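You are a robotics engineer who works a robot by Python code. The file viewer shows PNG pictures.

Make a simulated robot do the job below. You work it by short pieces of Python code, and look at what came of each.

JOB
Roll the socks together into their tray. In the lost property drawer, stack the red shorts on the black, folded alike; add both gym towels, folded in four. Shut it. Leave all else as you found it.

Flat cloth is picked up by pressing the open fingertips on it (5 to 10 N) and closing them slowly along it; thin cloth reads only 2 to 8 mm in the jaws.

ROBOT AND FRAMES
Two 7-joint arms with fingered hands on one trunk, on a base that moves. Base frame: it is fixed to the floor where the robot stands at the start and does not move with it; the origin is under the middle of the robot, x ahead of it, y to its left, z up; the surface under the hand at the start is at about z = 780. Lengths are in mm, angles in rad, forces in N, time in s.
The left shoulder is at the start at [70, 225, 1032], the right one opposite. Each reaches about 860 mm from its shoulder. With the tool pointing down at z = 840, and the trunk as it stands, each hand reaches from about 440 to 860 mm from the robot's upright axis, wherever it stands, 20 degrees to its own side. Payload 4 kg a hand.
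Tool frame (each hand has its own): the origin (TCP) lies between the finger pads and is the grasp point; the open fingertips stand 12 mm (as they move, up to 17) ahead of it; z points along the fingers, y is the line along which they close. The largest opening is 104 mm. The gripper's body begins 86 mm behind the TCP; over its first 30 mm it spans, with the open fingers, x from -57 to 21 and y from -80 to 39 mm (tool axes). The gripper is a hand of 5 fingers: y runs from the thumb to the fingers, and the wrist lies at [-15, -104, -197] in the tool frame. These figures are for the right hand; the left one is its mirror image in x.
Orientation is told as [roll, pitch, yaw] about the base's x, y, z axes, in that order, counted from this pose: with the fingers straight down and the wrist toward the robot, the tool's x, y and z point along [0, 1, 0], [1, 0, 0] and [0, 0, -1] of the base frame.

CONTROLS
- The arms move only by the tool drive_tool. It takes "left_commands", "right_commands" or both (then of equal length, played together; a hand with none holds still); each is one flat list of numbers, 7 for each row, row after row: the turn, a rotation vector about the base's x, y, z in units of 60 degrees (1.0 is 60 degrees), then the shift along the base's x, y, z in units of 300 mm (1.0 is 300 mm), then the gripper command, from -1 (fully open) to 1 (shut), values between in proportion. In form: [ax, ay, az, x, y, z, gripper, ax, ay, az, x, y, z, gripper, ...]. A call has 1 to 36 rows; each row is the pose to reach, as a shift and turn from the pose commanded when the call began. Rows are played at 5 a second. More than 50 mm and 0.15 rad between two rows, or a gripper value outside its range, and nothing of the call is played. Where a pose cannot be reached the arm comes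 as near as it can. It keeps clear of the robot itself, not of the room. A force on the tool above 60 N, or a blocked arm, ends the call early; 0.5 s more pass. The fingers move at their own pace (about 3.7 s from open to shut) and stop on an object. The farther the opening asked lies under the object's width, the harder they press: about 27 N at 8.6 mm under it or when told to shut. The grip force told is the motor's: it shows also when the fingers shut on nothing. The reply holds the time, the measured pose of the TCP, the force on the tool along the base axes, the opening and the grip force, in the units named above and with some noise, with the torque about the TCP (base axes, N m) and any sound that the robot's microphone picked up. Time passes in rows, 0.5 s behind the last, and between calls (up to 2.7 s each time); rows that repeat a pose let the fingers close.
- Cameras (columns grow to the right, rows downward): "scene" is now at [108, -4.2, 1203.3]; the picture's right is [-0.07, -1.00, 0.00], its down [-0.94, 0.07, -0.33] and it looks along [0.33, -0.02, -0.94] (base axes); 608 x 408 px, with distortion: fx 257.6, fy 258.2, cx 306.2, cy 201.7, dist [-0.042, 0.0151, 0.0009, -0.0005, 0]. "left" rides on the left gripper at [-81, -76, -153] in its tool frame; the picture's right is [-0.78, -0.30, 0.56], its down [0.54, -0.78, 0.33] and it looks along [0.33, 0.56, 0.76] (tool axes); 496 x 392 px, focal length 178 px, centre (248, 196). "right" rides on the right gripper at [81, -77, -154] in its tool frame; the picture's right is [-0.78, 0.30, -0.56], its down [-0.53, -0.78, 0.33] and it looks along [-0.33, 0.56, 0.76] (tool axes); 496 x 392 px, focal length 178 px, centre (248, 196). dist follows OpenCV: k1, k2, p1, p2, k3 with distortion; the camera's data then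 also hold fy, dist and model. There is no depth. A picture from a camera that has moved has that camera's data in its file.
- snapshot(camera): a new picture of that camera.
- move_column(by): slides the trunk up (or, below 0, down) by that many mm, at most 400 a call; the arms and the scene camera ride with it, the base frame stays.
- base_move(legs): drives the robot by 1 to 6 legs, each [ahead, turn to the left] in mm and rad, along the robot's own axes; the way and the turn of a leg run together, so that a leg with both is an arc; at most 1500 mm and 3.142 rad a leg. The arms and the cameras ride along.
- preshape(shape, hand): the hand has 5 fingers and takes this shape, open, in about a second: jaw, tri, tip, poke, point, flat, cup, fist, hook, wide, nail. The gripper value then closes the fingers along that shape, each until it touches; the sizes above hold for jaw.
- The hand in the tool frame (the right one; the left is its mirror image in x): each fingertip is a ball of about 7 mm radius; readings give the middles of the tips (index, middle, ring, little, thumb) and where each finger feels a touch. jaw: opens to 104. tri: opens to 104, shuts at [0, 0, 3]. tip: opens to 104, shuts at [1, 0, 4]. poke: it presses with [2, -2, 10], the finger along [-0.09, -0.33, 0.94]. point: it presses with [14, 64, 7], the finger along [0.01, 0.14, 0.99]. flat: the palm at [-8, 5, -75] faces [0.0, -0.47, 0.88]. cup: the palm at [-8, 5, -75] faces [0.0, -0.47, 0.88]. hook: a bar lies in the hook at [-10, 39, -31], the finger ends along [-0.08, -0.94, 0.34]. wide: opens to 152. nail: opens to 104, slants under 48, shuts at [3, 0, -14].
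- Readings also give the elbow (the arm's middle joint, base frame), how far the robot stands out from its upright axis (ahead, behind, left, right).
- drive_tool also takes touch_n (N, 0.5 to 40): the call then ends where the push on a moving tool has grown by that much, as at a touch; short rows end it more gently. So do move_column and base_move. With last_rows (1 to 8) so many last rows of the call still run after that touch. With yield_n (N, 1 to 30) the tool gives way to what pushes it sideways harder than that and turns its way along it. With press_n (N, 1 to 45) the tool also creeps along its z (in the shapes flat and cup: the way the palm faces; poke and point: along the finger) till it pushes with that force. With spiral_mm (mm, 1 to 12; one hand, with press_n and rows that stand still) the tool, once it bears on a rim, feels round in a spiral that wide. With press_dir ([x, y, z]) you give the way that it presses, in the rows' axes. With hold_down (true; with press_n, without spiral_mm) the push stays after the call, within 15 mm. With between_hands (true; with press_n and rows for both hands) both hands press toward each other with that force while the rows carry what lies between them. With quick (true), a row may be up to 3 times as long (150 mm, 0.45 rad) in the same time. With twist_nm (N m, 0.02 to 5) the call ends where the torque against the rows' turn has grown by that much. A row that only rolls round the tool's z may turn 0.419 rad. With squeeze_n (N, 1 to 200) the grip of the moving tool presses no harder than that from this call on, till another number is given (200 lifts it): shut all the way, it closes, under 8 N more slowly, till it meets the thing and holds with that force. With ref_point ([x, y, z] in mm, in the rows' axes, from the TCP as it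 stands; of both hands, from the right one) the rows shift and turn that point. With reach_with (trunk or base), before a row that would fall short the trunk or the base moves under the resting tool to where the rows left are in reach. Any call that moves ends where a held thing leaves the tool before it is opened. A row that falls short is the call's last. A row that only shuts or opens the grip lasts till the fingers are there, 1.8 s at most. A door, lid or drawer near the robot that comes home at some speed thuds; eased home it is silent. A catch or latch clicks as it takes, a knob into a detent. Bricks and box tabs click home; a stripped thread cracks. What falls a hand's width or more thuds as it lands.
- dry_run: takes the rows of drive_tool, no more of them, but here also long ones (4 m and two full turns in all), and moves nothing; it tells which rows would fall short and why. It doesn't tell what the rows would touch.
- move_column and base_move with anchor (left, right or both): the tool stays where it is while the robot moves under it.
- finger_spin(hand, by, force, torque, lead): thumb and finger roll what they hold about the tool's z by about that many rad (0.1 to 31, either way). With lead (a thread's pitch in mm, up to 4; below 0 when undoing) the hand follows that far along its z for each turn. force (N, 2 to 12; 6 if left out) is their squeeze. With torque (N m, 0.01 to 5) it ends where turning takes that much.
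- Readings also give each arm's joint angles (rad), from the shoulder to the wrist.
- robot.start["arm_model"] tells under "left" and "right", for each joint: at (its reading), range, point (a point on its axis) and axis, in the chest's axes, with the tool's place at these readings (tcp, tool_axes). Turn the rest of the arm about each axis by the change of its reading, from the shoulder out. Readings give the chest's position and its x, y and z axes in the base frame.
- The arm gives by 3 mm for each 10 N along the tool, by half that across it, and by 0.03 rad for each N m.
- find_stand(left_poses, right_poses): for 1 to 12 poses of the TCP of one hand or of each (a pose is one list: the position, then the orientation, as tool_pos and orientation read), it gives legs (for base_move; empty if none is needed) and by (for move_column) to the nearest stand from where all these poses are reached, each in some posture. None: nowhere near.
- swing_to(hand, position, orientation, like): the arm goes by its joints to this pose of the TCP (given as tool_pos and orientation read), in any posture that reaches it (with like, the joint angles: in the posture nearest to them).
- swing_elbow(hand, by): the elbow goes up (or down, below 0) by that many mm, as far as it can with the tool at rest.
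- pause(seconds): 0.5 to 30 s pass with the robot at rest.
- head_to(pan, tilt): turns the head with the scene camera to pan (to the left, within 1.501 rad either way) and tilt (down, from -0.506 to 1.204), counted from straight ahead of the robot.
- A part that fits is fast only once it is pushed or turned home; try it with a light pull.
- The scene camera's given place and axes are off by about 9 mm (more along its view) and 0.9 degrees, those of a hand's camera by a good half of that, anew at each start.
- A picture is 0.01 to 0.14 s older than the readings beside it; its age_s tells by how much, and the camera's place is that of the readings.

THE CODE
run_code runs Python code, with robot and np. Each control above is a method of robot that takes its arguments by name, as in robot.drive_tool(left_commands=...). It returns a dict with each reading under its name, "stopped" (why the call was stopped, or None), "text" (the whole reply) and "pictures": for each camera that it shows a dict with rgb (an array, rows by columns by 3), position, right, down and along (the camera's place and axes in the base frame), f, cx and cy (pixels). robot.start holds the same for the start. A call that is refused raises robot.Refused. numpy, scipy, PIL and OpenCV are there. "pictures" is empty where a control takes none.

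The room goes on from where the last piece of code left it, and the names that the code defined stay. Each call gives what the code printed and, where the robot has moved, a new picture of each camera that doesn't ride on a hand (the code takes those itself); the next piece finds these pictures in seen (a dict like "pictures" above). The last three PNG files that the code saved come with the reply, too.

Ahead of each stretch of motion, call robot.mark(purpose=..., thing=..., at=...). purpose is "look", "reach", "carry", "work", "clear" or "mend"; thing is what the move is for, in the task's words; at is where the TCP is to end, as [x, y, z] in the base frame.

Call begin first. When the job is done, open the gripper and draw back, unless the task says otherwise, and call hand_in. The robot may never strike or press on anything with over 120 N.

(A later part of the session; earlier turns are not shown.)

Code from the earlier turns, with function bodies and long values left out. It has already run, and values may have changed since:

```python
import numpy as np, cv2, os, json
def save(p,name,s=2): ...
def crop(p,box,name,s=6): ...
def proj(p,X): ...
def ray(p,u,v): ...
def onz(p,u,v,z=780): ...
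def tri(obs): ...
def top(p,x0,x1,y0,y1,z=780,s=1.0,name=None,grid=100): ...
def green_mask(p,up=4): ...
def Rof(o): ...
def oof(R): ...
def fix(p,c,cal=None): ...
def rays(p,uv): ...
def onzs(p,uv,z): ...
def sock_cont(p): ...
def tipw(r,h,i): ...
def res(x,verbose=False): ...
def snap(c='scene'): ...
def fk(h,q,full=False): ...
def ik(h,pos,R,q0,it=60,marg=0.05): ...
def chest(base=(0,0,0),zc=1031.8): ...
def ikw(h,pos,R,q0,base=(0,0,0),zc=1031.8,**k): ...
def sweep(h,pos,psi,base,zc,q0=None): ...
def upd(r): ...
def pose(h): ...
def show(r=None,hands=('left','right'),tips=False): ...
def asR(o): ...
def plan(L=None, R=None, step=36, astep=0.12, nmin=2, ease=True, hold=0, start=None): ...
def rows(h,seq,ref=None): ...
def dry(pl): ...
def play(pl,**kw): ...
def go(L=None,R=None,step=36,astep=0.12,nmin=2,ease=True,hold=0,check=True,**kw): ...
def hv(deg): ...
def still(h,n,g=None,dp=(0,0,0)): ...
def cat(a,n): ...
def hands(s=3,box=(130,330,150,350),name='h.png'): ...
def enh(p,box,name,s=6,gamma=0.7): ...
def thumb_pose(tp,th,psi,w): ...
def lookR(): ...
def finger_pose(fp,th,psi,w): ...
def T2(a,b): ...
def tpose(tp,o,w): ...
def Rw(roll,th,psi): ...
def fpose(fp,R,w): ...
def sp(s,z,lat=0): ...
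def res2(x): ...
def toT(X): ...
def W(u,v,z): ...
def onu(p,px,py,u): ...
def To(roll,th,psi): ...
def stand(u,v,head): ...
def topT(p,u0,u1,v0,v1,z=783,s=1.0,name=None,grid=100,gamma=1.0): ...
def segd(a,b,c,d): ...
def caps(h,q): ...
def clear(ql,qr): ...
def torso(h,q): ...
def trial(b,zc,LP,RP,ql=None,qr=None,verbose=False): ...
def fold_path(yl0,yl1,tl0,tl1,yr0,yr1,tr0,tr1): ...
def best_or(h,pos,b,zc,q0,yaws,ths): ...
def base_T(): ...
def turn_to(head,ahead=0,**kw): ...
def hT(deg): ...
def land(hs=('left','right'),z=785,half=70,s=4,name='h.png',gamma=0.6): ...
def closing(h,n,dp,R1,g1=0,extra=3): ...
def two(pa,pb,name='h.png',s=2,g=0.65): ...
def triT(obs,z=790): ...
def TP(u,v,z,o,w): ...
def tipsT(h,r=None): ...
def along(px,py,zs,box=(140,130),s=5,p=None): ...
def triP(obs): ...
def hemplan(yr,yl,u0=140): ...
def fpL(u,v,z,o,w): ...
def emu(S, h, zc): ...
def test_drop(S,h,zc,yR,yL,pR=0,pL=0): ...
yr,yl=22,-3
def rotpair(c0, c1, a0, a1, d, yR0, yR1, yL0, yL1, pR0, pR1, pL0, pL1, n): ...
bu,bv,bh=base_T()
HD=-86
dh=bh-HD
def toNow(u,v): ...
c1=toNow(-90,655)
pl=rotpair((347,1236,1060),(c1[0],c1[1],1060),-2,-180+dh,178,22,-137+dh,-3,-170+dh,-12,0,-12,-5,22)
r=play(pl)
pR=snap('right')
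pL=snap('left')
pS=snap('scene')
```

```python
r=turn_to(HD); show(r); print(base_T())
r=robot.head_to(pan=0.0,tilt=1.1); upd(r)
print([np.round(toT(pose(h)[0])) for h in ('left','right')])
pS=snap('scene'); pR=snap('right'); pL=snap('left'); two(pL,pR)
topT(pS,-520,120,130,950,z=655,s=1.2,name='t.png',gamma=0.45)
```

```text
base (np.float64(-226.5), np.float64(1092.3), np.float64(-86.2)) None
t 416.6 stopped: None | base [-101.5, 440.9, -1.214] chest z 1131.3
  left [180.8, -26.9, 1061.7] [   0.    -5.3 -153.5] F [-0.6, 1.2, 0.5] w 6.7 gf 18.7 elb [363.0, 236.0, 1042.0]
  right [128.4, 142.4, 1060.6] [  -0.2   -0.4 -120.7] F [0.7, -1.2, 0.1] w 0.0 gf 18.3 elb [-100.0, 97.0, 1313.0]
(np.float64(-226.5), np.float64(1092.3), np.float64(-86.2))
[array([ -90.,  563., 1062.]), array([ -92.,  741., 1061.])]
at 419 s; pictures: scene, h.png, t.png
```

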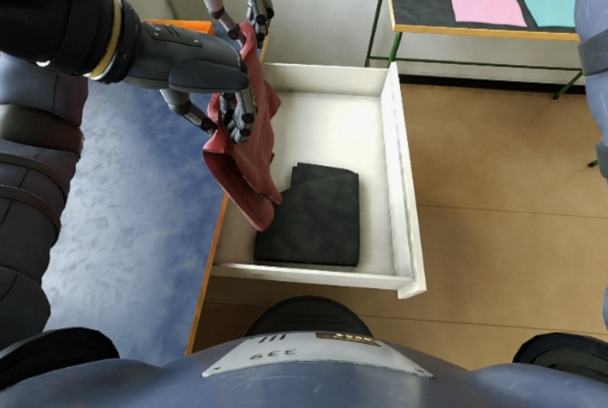

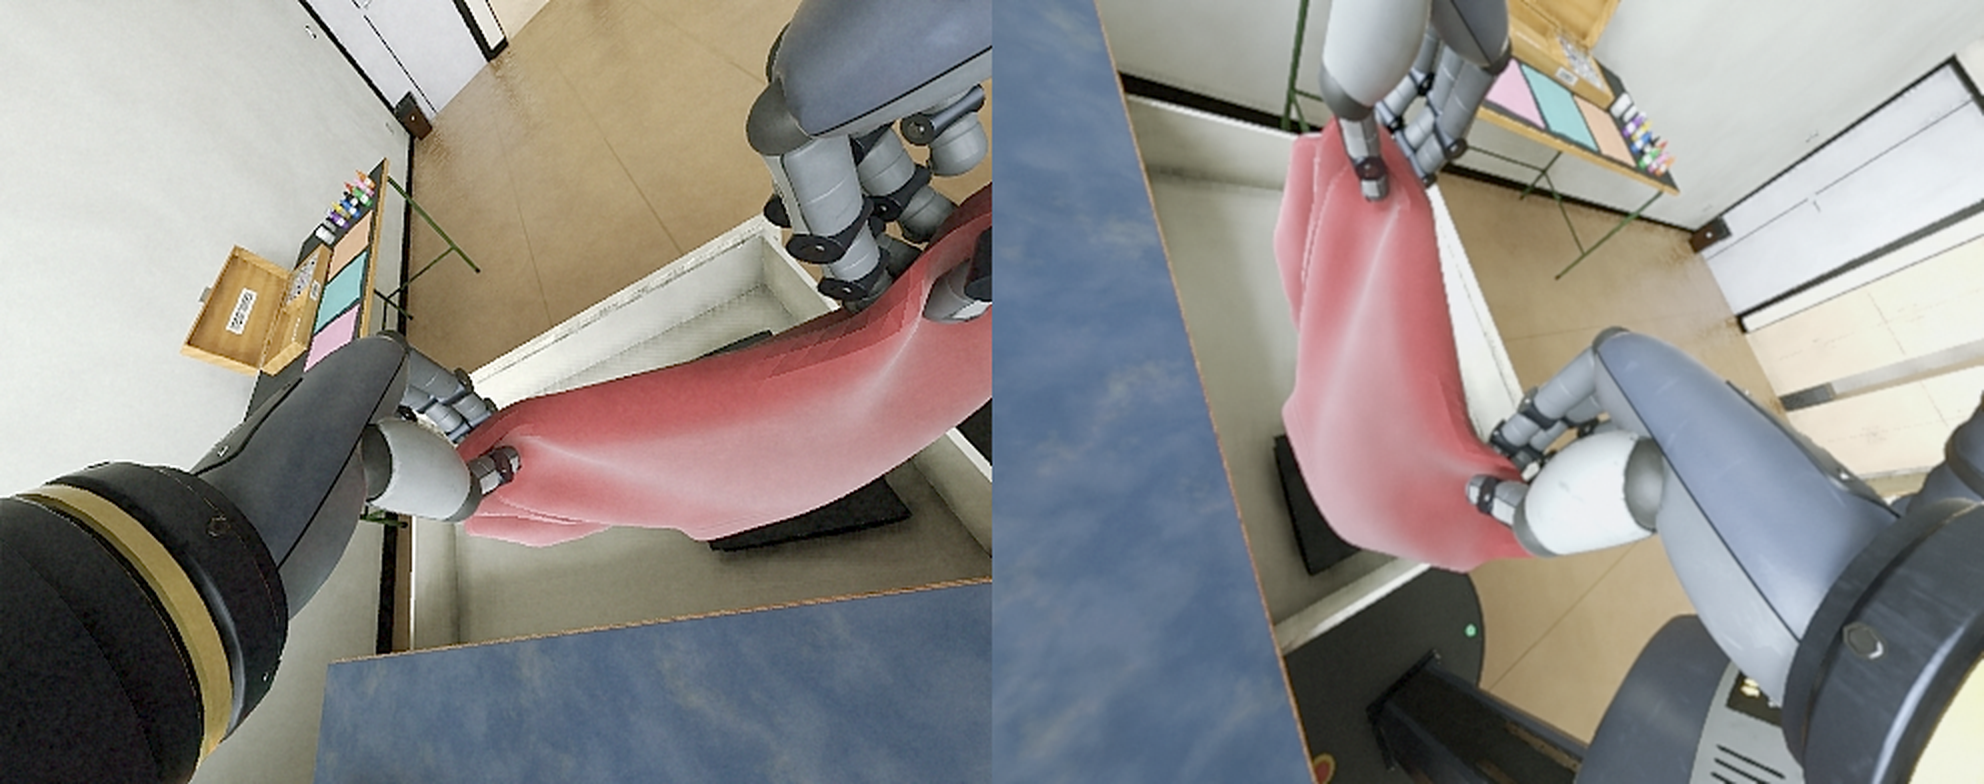

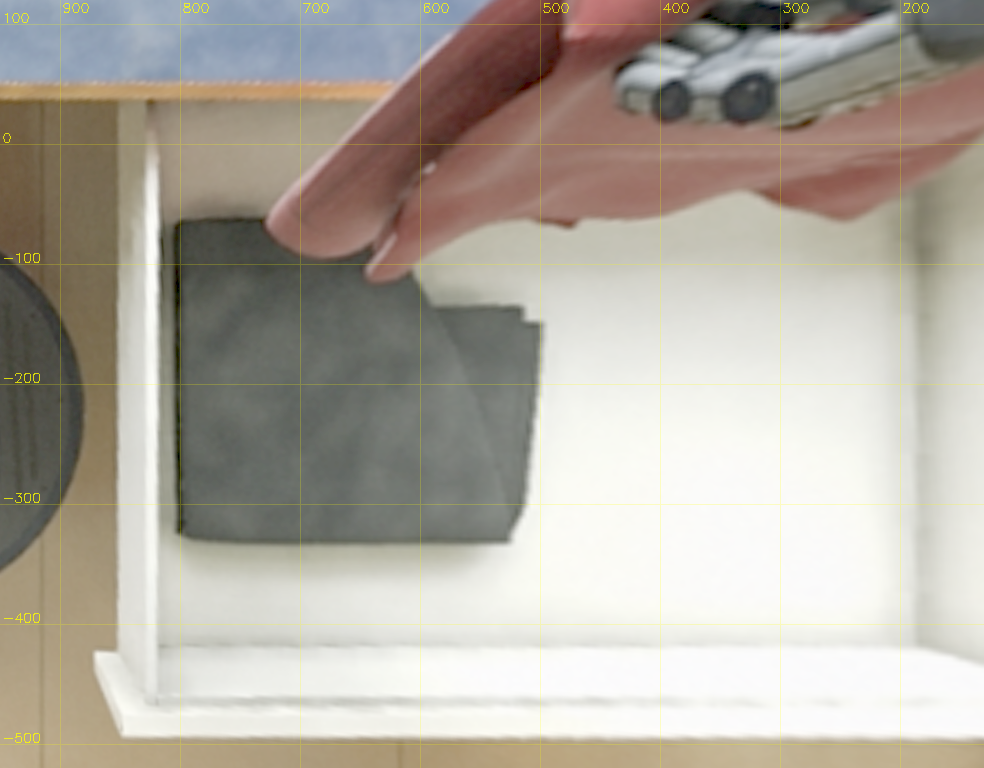

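```python
print(triP([(pL,(0,0),2,(908,516)),(pS,(0,0),1,(255,258)),(pR,(0,0),2,(1310-992,573))]))
print(triP([(pL,(0,0),2,(712,547)),(pR,(0,0),2,(1275-992,437))]))
def laypl(pts,vR=754,vL=576,yR=-137,yL=-170,step=22):
    return plan(L=[(W(u,vL,z),To(0,p-5,yL),0) for u,z,p in pts],R=[(W(u,vR,z),To(0,p,yR),0) for u,z,p in pts],step=step)
P1=[(-62,985,0),(-52,912,0)]
P2=[(-98,852,2),(-200,762,6),(-275,703,10),(-307,686,12)]
print(dry(laypl(P1+P2,step=30)))
```

```text
(array([-62.8, 798.5, 643.5]), [2.9, 2.0, 1.0])
(array([-68.7, 609.9, 653.9]), [0.2, 0.2])
(False, 19, ["right hand would fall short: row 2, 3, 4, 5, 6, 7 (row 2: the arm would meet the robot's body; short by 23.0 mm and 0.0 rad; another posture of the arm reaches the last pose; with reach_with the robot looks for a place from which the rows are in reach)"])
at 419 s; pictures: scene
```

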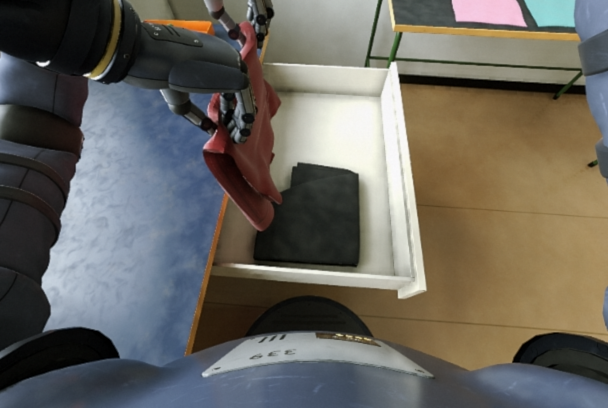

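```python
def laypl2(pts,step=22,vR=754,vL=576):
    return plan(L=[(W(u,vL,z),To(0,pl_,yL),0) for u,z,pr,yR,pl_,yL in pts],R=[(W(u,vR,z),To(0,pr,yR),0) for u,z,pr,yR,pl_,yL in pts],step=step)
for u0,pr,yR in [(-52,15,-137),(-52,15,-125),(-52,25,-130),(-65,15,-130),(-75,10,-135)]:
    pts=[((u0-90)/2,985,pr*0.8,(yR-137)/2,-5,-170),(u0,912,pr,yR,-5,-170),(min(-98,u0-35),852,pr,yR,-3,-170),(-200,762,14,-135,1,-170),(-275,703,13,-137,5,-170),(-307,686,12,-137,7,-170)]
    print(u0,pr,yR,dry(laypl2(pts,30)))
```

```text
-52 15 -137 (True, 19, ['every row is in reach'])
-52 15 -125 (True, 19, ['every row is in reach'])
-52 25 -130 (True, 19, ['every row is in reach'])
-65 15 -130 (True, 18, ['every row is in reach'])
-75 10 -135 (True, 18, ['every row is in reach'])
at 419 s; pictures: scene
```

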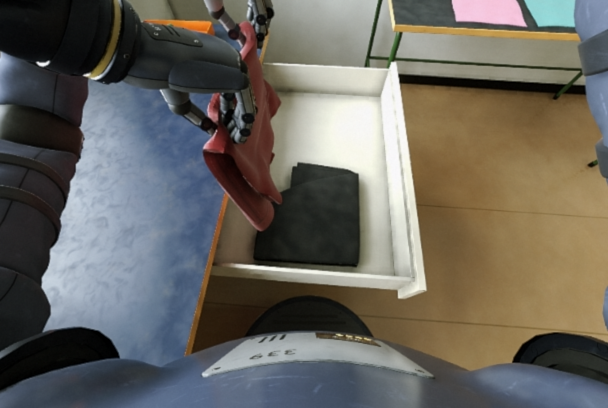

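```python
pl=laypl2([(-76,985,12,-136,-5,-170),(-60,912,15,-135,-5,-170)],24)
ok=dry(pl); print(ok)
r=play(pl); show(r)
print([np.round(toT(np.array(r[h+'_elbow']))) for h in ('left','right')])
pS=snap('scene'); pR=snap('right'); pL=snap('left'); two(pL,pR)
enh(pS,(160,50,440,310),'s.png',4,0.6)
```

```text
(True, 8, ['every row is in reach'])
t 420.5 stopped: None | base [-101.5, 440.9, -1.214] chest z 1131.0
  left [205.7, -5.2, 912.5] [   0.    -5.3 -153.6] F [-1.3, 2.1, 0.3] w 6.4 gf 18.2 elb [375.0, 309.0, 962.0]
  right [154.4, 163.1, 912.4] [   0.    14.6 -118.7] F [0.5, -2.0, 2.6] w 0.0 gf 17.5 elb [-86.0, 41.0, 1181.0]
  * left joints allow a turn about the tool's z of [2.443, -3.316]
  * right joints allow a turn about the tool's z of [0.349, -2.094]
[array([192., 830., 962.]), array([-326.,  705., 1181.])]
at 421 s; pictures: scene, h.png, s.png
```

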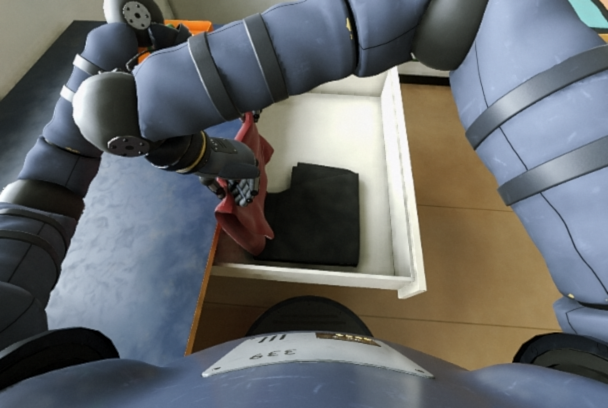

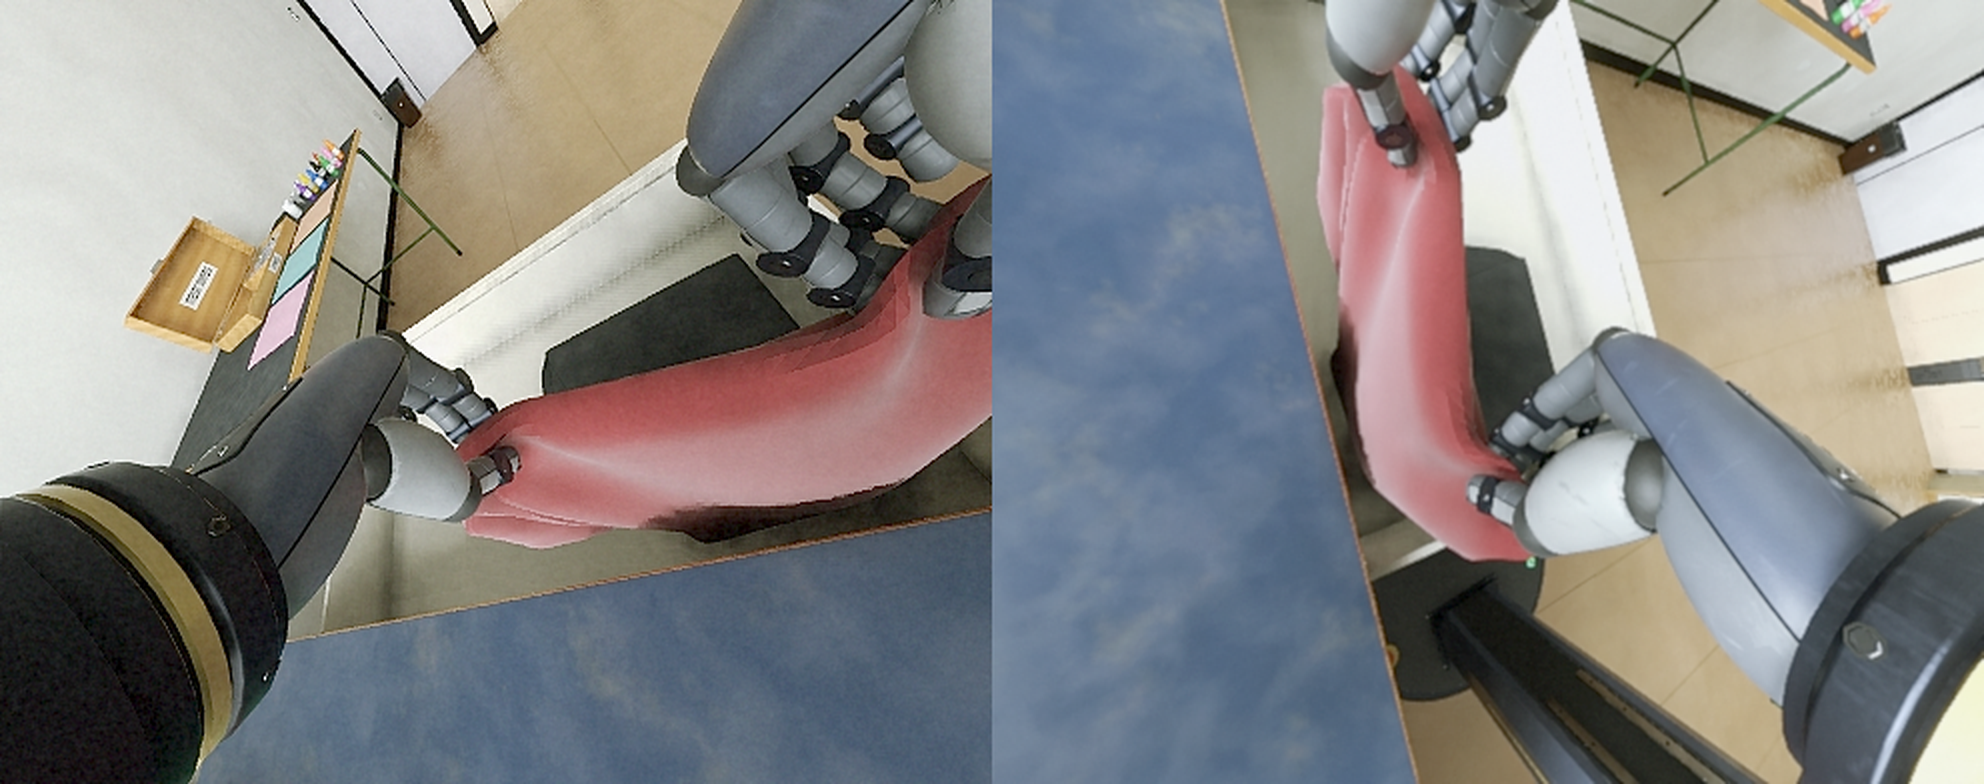

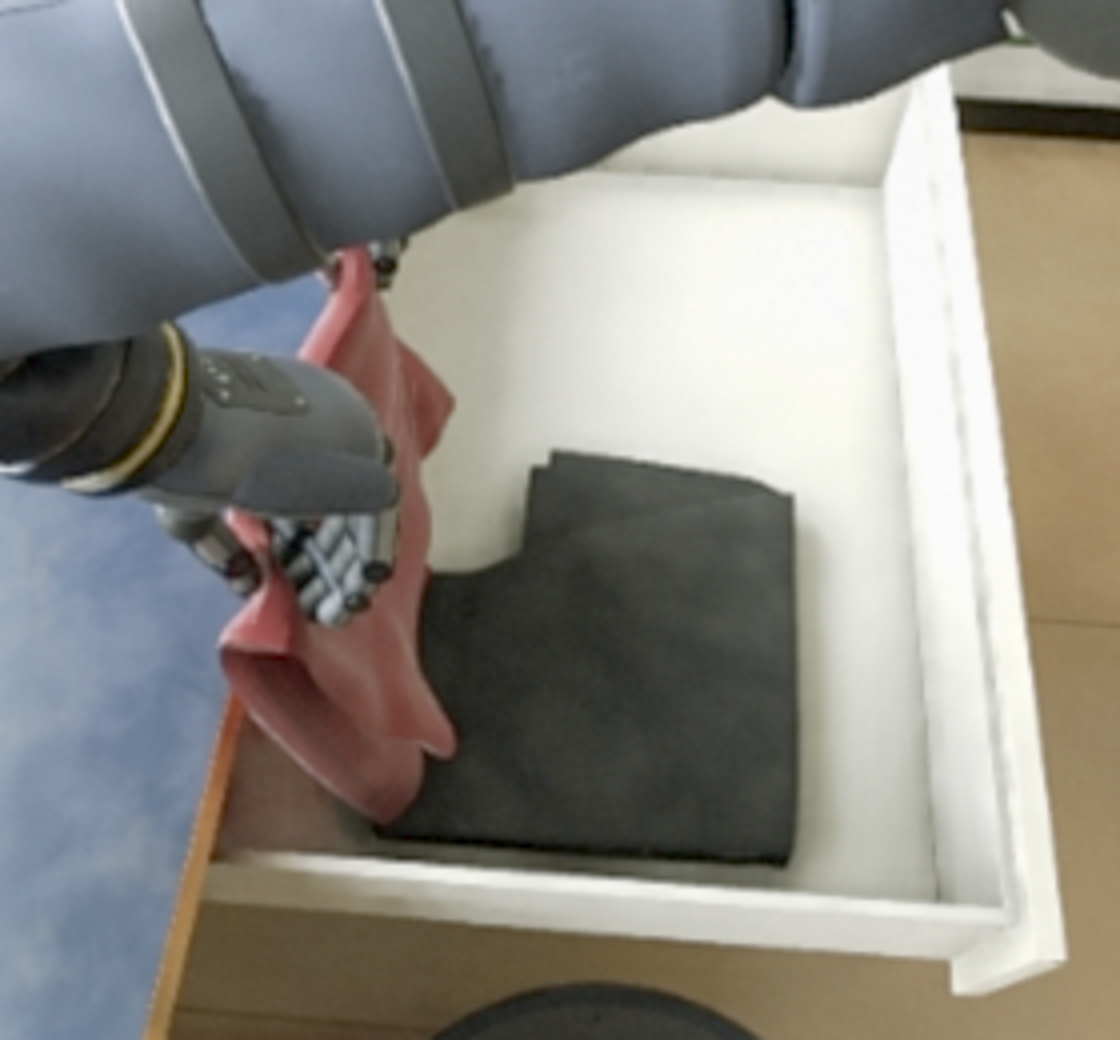

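```python
pl=laypl2([(-102,850,15,-135,-3,-170),(-200,760,14,-135,1,-170),(-268,706,13,-137,5,-170)],20,vR=755,vL=577)
ok=dry(pl); print(ok)
r=play(pl); show(r)
print([np.round(toT(np.array(r[h+'_elbow']))) for h in ('left','right')])
pS=snap('scene'); pR=snap('right'); pL=snap('left'); two(pL,pR)
enh(pS,(160,50,440,310),'s.png',4,0.6)
```

```text
(True, 17, ['every row is in reach'])
t 425.2 stopped: None | base [-101.5, 440.9, -1.212] chest z 1131.3
  left [5.5, -65.3, 705.7] [ 1.000e-01  5.300e+00 -1.534e+02] F [1.5, 2.2, -0.2] w 6.4 gf 18.7 elb [227.0, 238.0, 901.0]
  right [-44.5, 106.4, 706.3] [   0.4   13.2 -120.2] F [0.1, -1.1, 1.4] w 0.0 gf 18.2 elb [-271.0, -10.0, 1011.0]
  * left joints allow a turn about the tool's z of [0.873, -1.396]
  * right joints allow a turn about the tool's z of [0.524, -4.189]
[array([ 30., 804., 901.]), array([-518.,  709., 1011.])]
at 425 s; pictures: scene, h.png, s.png
```

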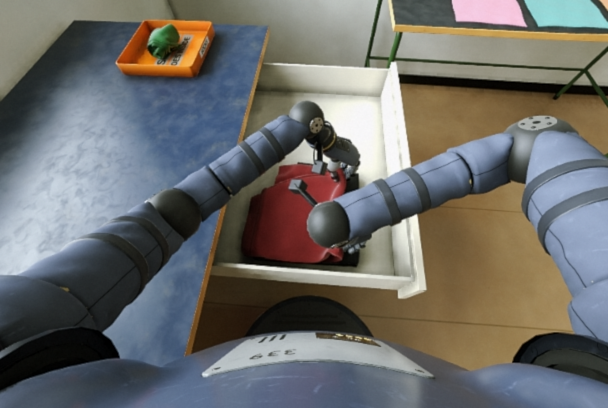

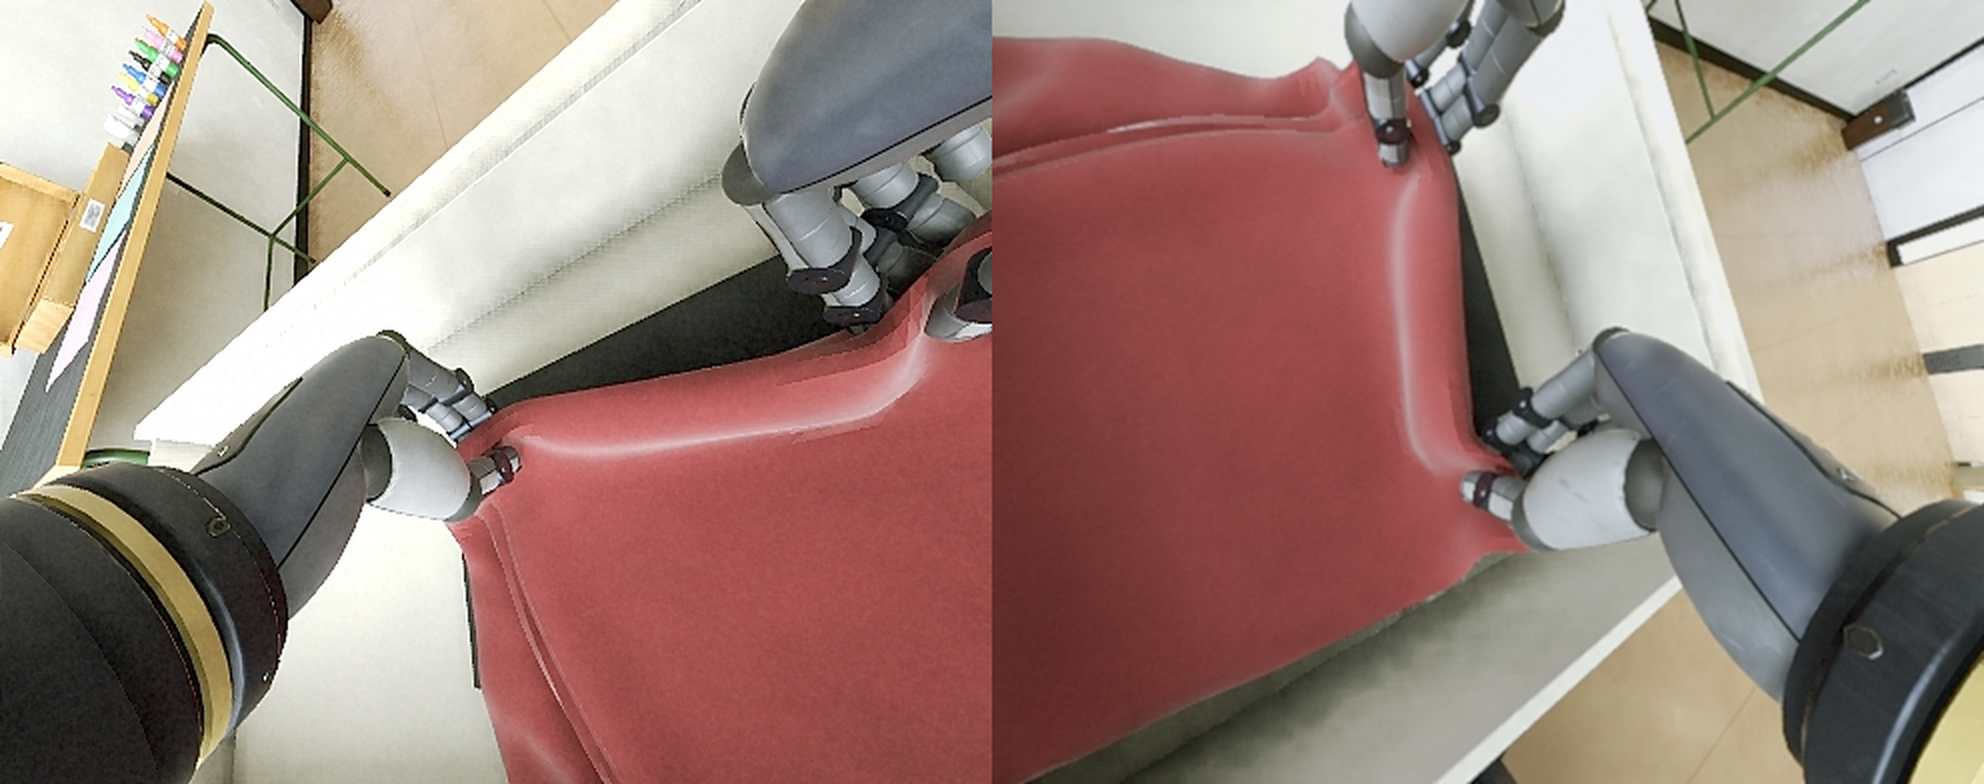

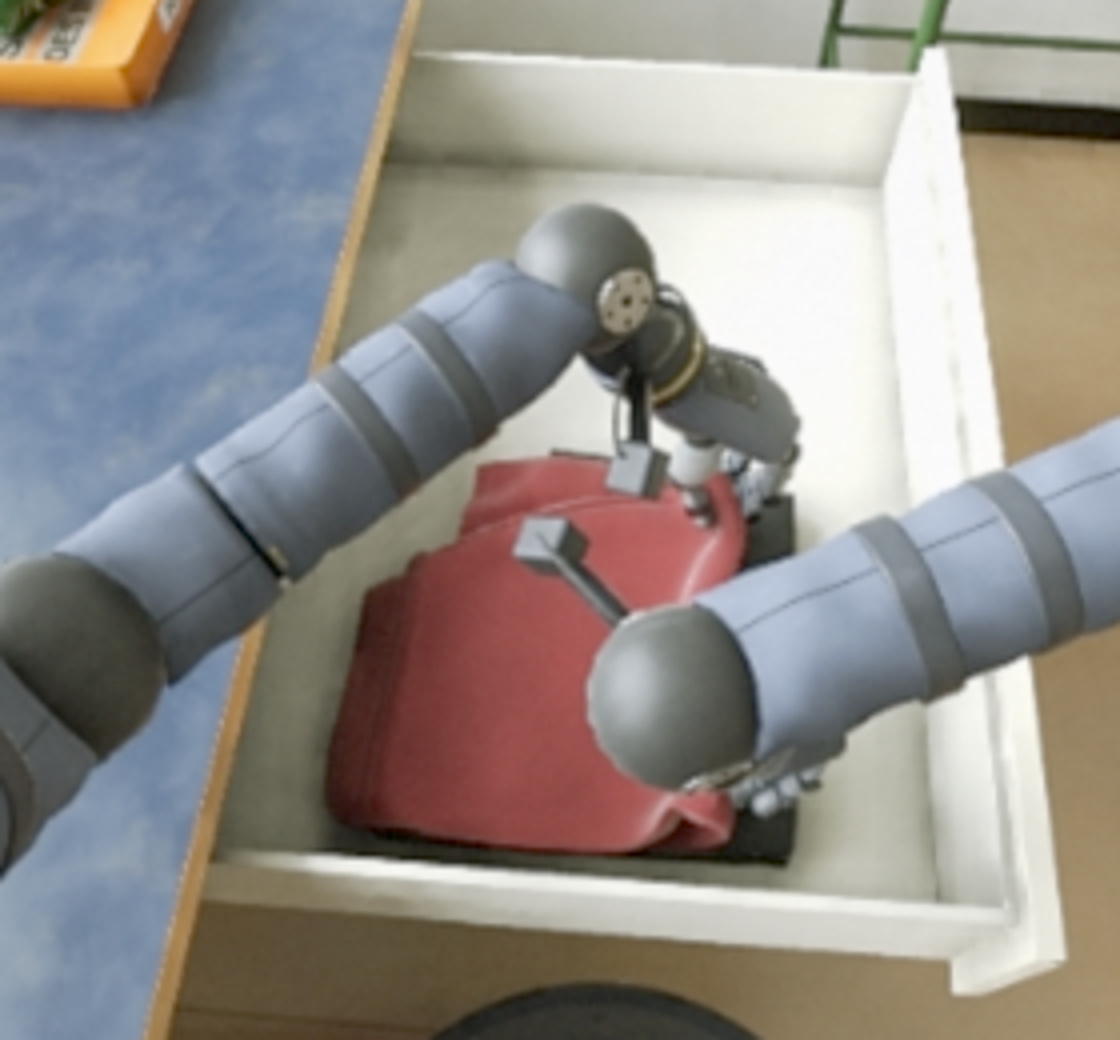

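```python
pl=laypl2([(-290,692,12,-137,6,-170),(-306,682,12,-137,7,-170)],10,vR=754,vL=576)
ok=dry(pl); print(ok)
r=play(pl); show(r)
robot.mark(purpose="clear",thing="red shorts",at=[float(a) for a in W(-300,750,800)])
oR=To(0,12,-137); oL=To(0,7,-170)
r=play({'left':[(W(-307-1.5*i,576,683+1.2*i),oL,46) for i in range(7)],'right':[(W(-307-1.5*i,753-0.7*i,683+1.2*i),oR,46) for i in range(7)]}); show(r)
r=go(L=[(W(-320,576,730),To(0,5,-170),56),(W(-260,520,850),To(0,-5,-150),70)],R=[(W(-320,746,730),To(0,10,-135),56),(W(-400,700,850),To(0,-5,-100),70)],step=30); show(r)
print([np.round(toT(np.array(r[h+'_elbow']))) for h in ('left','right')])
pS=snap('scene'); pR=snap('right'); pL=snap('left'); two(pL,pR)
topT(pS,-520,120,130,950,z=665,s=1.2,name='t.png',gamma=0.55)
```

```text
(True, 7, ['every row is in reach'])
t 427.1 stopped: None | base [-101.5, 440.9, -1.212] chest z 1131.6
  left [-28.8, -76.3, 682.8] [ 1.000e-01  7.000e+00 -1.532e+02] F [2.2, 2.4, 5.3] w 6.4 gf 18.0 elb [191.0, 222.0, 905.0]
  right [-79.9, 94.7, 683.3] [-1.000e-01  1.230e+01 -1.201e+02] F [3.2, -1.0, 5.3] w 0.0 gf 18.0 elb [-302.0, -10.0, 1010.0]
  * left joints allow a turn about the tool's z of [0.698, -1.222]
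  * right joints allow a turn about the tool's z of [0.524, -4.189]
t 428.8 stopped: None | base [-101.5, 440.9, -1.212] chest z 1131.3
  left [-41.1, -80.4, 689.3] [ 1.000e-01  6.900e+00 -1.531e+02] F [-0.7, -0.4, 1.4] w 45.8 gf 0.1 elb [197.0, 208.0, 921.0]
  right [-90.3, 86.5, 688.5] [  -0.4   11.9 -120.7] F [0.2, 1.3, 0.0] w 46.1 gf 0.0 elb [-312.0, -12.0, 1017.0]
  * left joints allow a turn about the tool's z of [0.524, -1.396]
  * right joints allow a turn about the tool's z of [0.524, -4.014]
Traceback (most recent call last):
  File "code145", line 7, in <module>
    r=go(L=[(W(-320,576,730),To(0,5,-170),56),(W(-260,520,850),To(0,-5,-150),70)],R=[(W(-320,746,730),To(0,10,-135),56),(W(-400,700,850),To(0,-5,-100),70)],step=30); show(r)
  File "code9", line 71, in go
    if not ok: raise RuntimeError(str(tx))
               ^^^^^^^^^^^^^^^^^^^^^^^^^^^
RuntimeError: ['right hand would fall short: row 7, 8, 9 (row 7: joint 4 at its end (1 is at the shoulder); short by 9.0 mm and 0.035 rad; the last pose is in reach with the trunk moved by 50.0 mm; with reach_with the robot looks for a place from which the rows are in reach)']
at 429 s; pictures: scene
```

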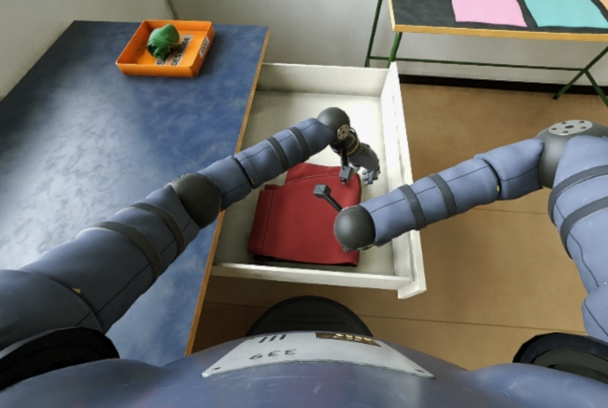

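```python
r=go(L=[(W(-320,576,735),To(0,5,-170),56),(W(-250,540,860),To(0,-5,-145),66),(W(-30,590,950),To(0,-8,-105),70)],
     R=[(W(-320,744,735),To(0,10,-135),56),(W(-370,680,850),To(0,0,-110),66),(W(-400,590,950),To(0,-8,-70),70)],step=38); show(r,tips=True)
pS=snap('scene'); pR=snap('right'); pL=snap('left'); two(pL,pR)
topT(pS,-520,120,130,950,z=665,s=1.2,name='t.png',gamma=0.55)
```

```text
t 432.2 stopped: None | base [-101.5, 440.9, -1.214] chest z 1131.6
  left [231.0, 15.9, 950.3] [ -0.4  -7.9 -88.7] F [-1.6, -1.6, 0.7] w 69.6 gf 0.1 elb [400.0, 358.0, 965.0]
    tips [[-5.6, 41.4, 4.1], [11.4, 42.4, 4.0], [28.2, 42.0, 0.0], [42.1, 42.4, -12.5], [1.1, -41.6, 2.5]] q [0.771, 0.754, -0.592, 2.196, 0.784, -1.52, 0.595]
  right [-124.7, -90.7, 949.9] [  0.2  -8.3 -53.4] F [-0.8, 1.7, 0.1] w 69.3 gf 0.1 elb [-516.0, 62.0, 1185.0]
    tips [[5.6, 40.5, 3.8], [-10.9, 42.0, 3.9], [-27.4, 41.5, 0.4], [-43.2, 43.2, -12.1], [0.3, -41.5, 3.2]] q [1.998, 1.154, -2.061, 2.293, 0.93, -0.915, 1.121]
  * left joints allow a turn about the tool's z of [3.665, -0.698]
  * right joints allow a turn about the tool's z of [1.92, -3.84]
at 432 s; pictures: scene, h.png, t.png
```

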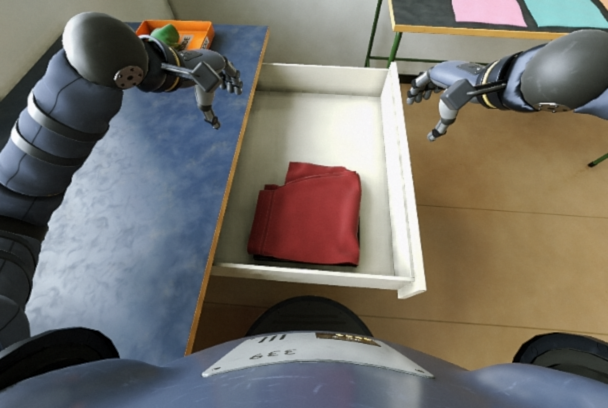

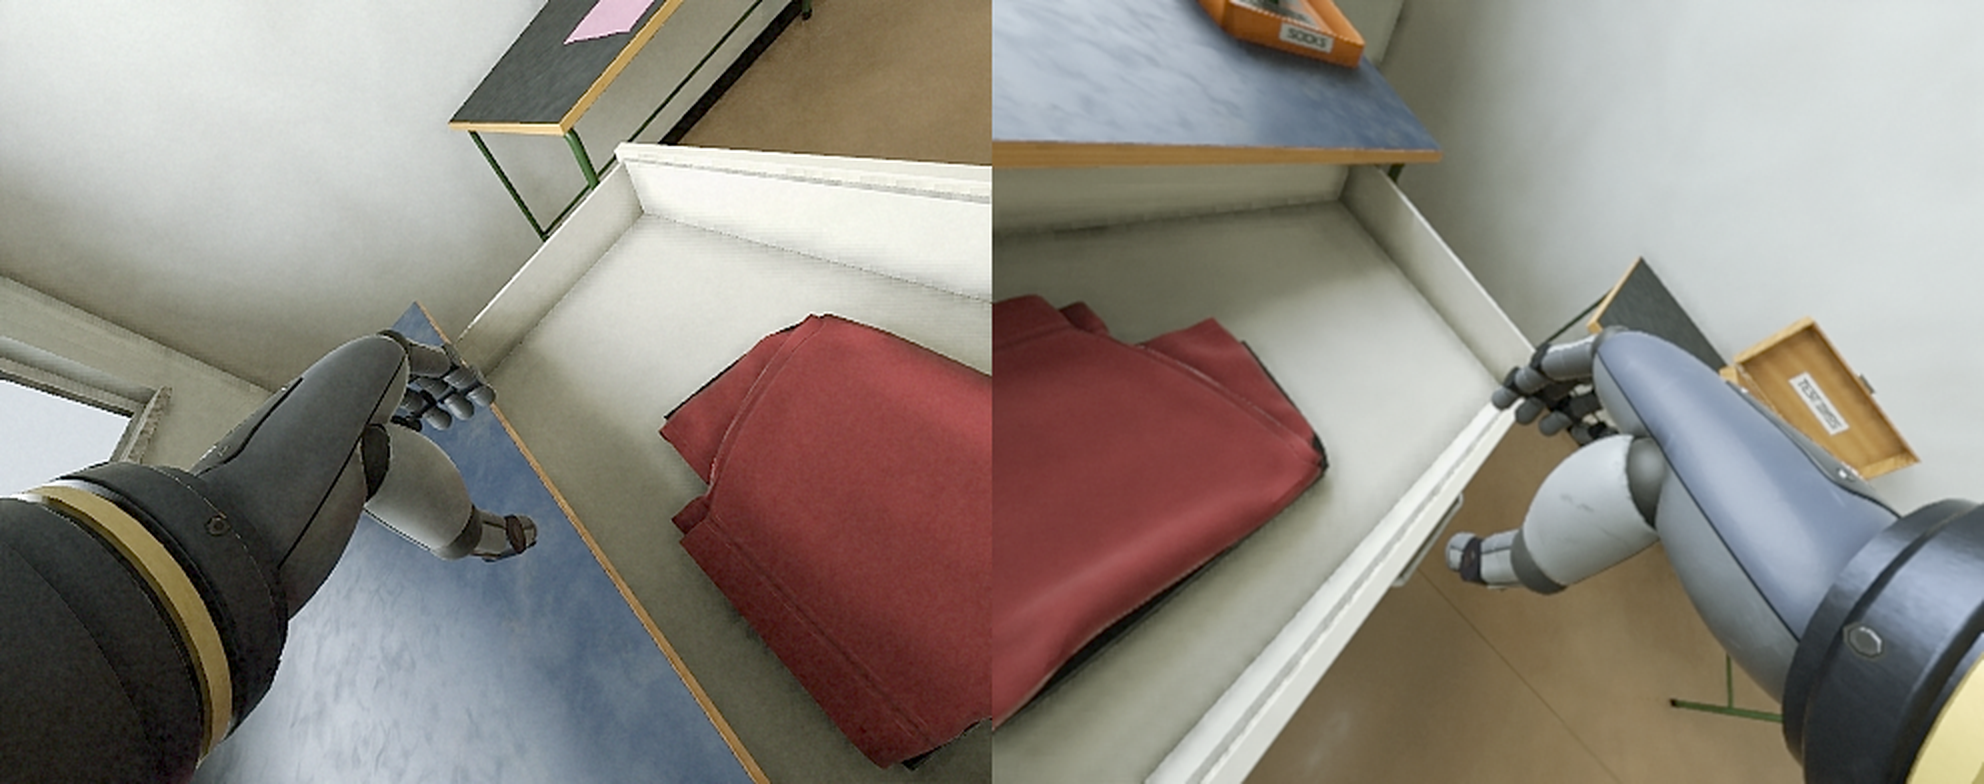

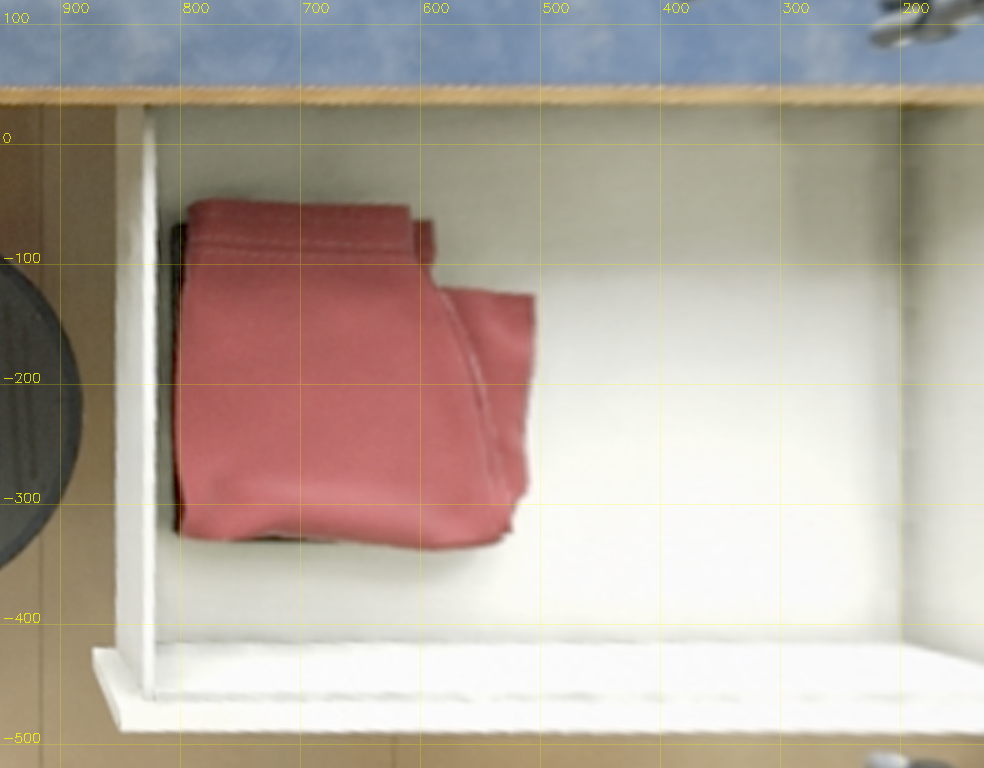

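```python
robot.mark(purpose="reach",thing="purple gym towel",at=[float(a) for a in W(120,1560,950)])
r=turn_to(38); show(r); print(base_T())
r=robot.head_to(pan=0.1,tilt=0.85); upd(r)
print([np.round(toT(pose(h)[0])) for h in ('left','right')])
pS=snap('scene'); pR=snap('right'); pL=snap('left'); two(pL,pR)
enh(pS,(170,70,420,270),'s.png',5,0.8)
```

```text
base (np.float64(-230.2), np.float64(1091.8), np.float64(37.6)) None
t 437.9 stopped: None | base [-104.9, 439.4, 0.946] chest z 1131.6
  left [64.6, 955.6, 950.2] [-0.3 -7.8 35. ] F [1.7, -0.3, 0.6] w 69.6 gf 0.1 elb [-314.0, 907.0, 965.0]
  right [350.0, 720.1, 950.3] [ 0.2 -8.2 70.4] F [-0.3, -1.0, 0.3] w 69.3 gf 0.0 elb [441.0, 310.0, 1185.0]
(np.float64(-230.2), np.float64(1091.8), np.float64(37.6))
[array([  80., 1538.,  950.]), array([ 286., 1230.,  950.])]
at 439 s; pictures: scene, h.png, s.png
```

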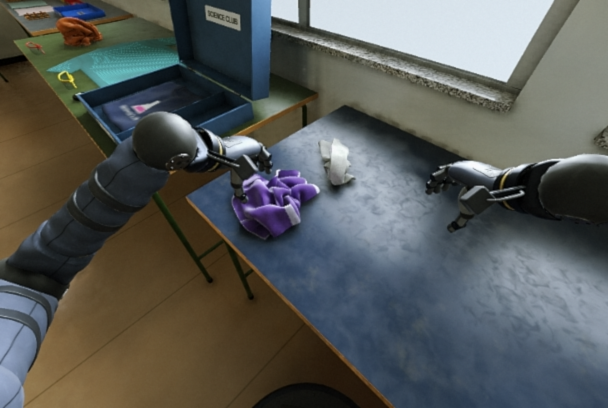

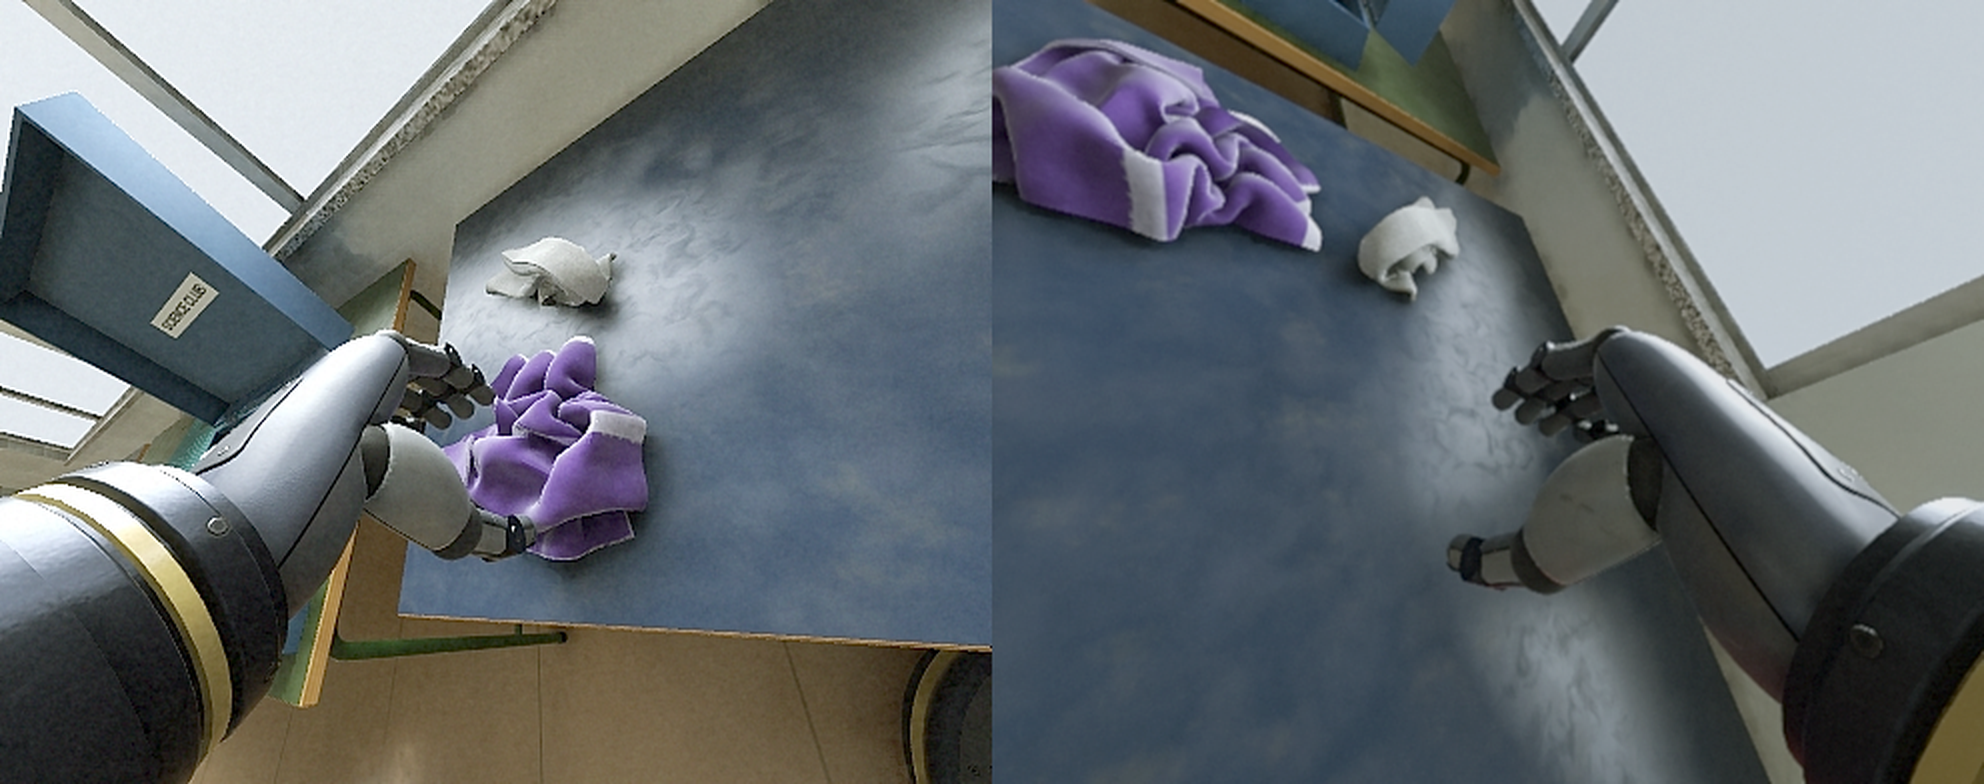

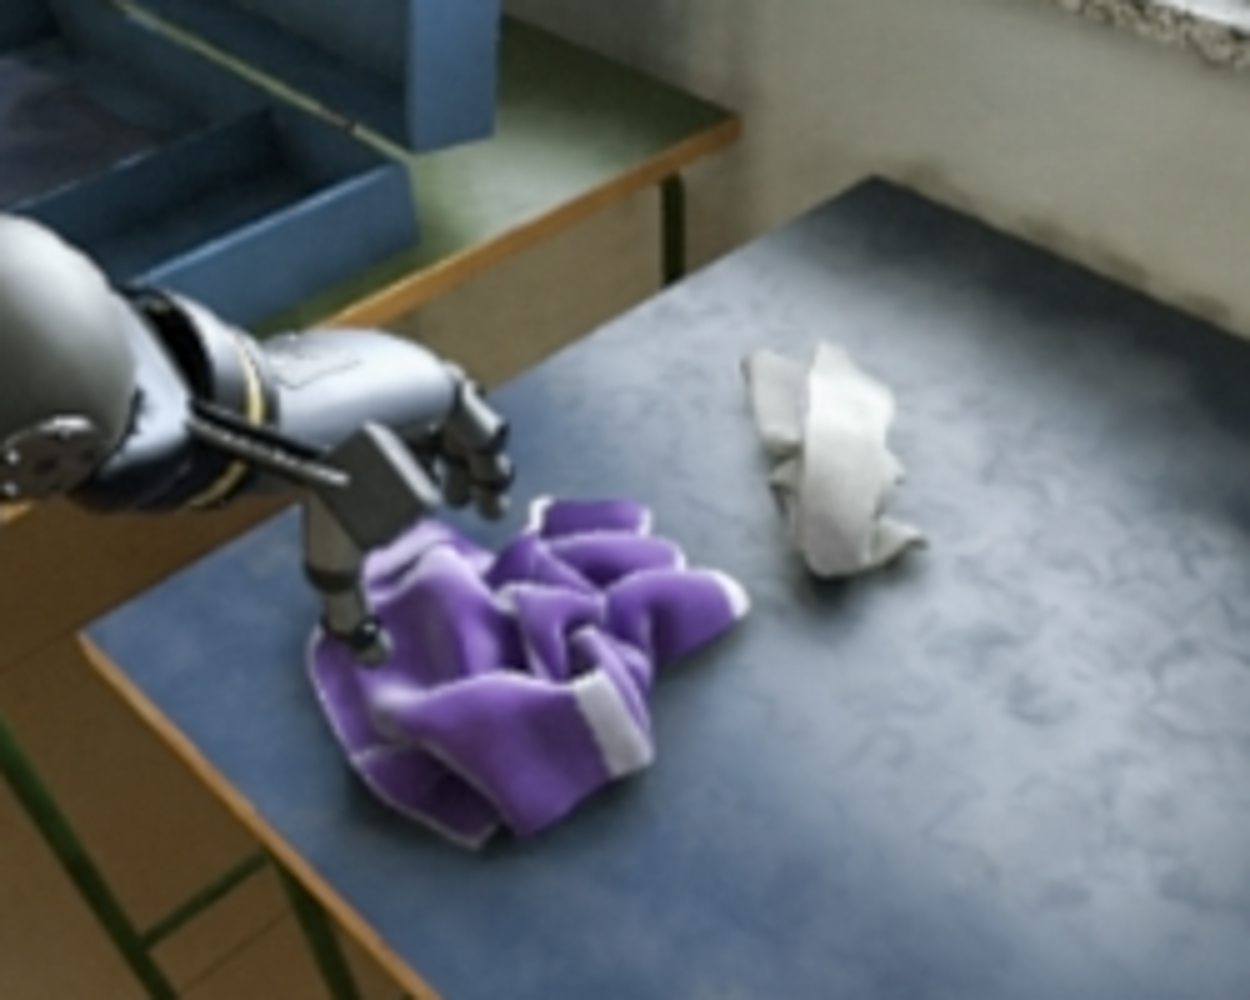

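```python
enh(pS,(0,0,200,150),'s.png',6,0.8)
enh(pL,(200,100,340,295),'h.png',6,0.9)
enh(pR,(0,0,260,160),'h2.png',6,0.9)
```

```text
at 439 s; pictures: s.png, h.png, h2.png
```

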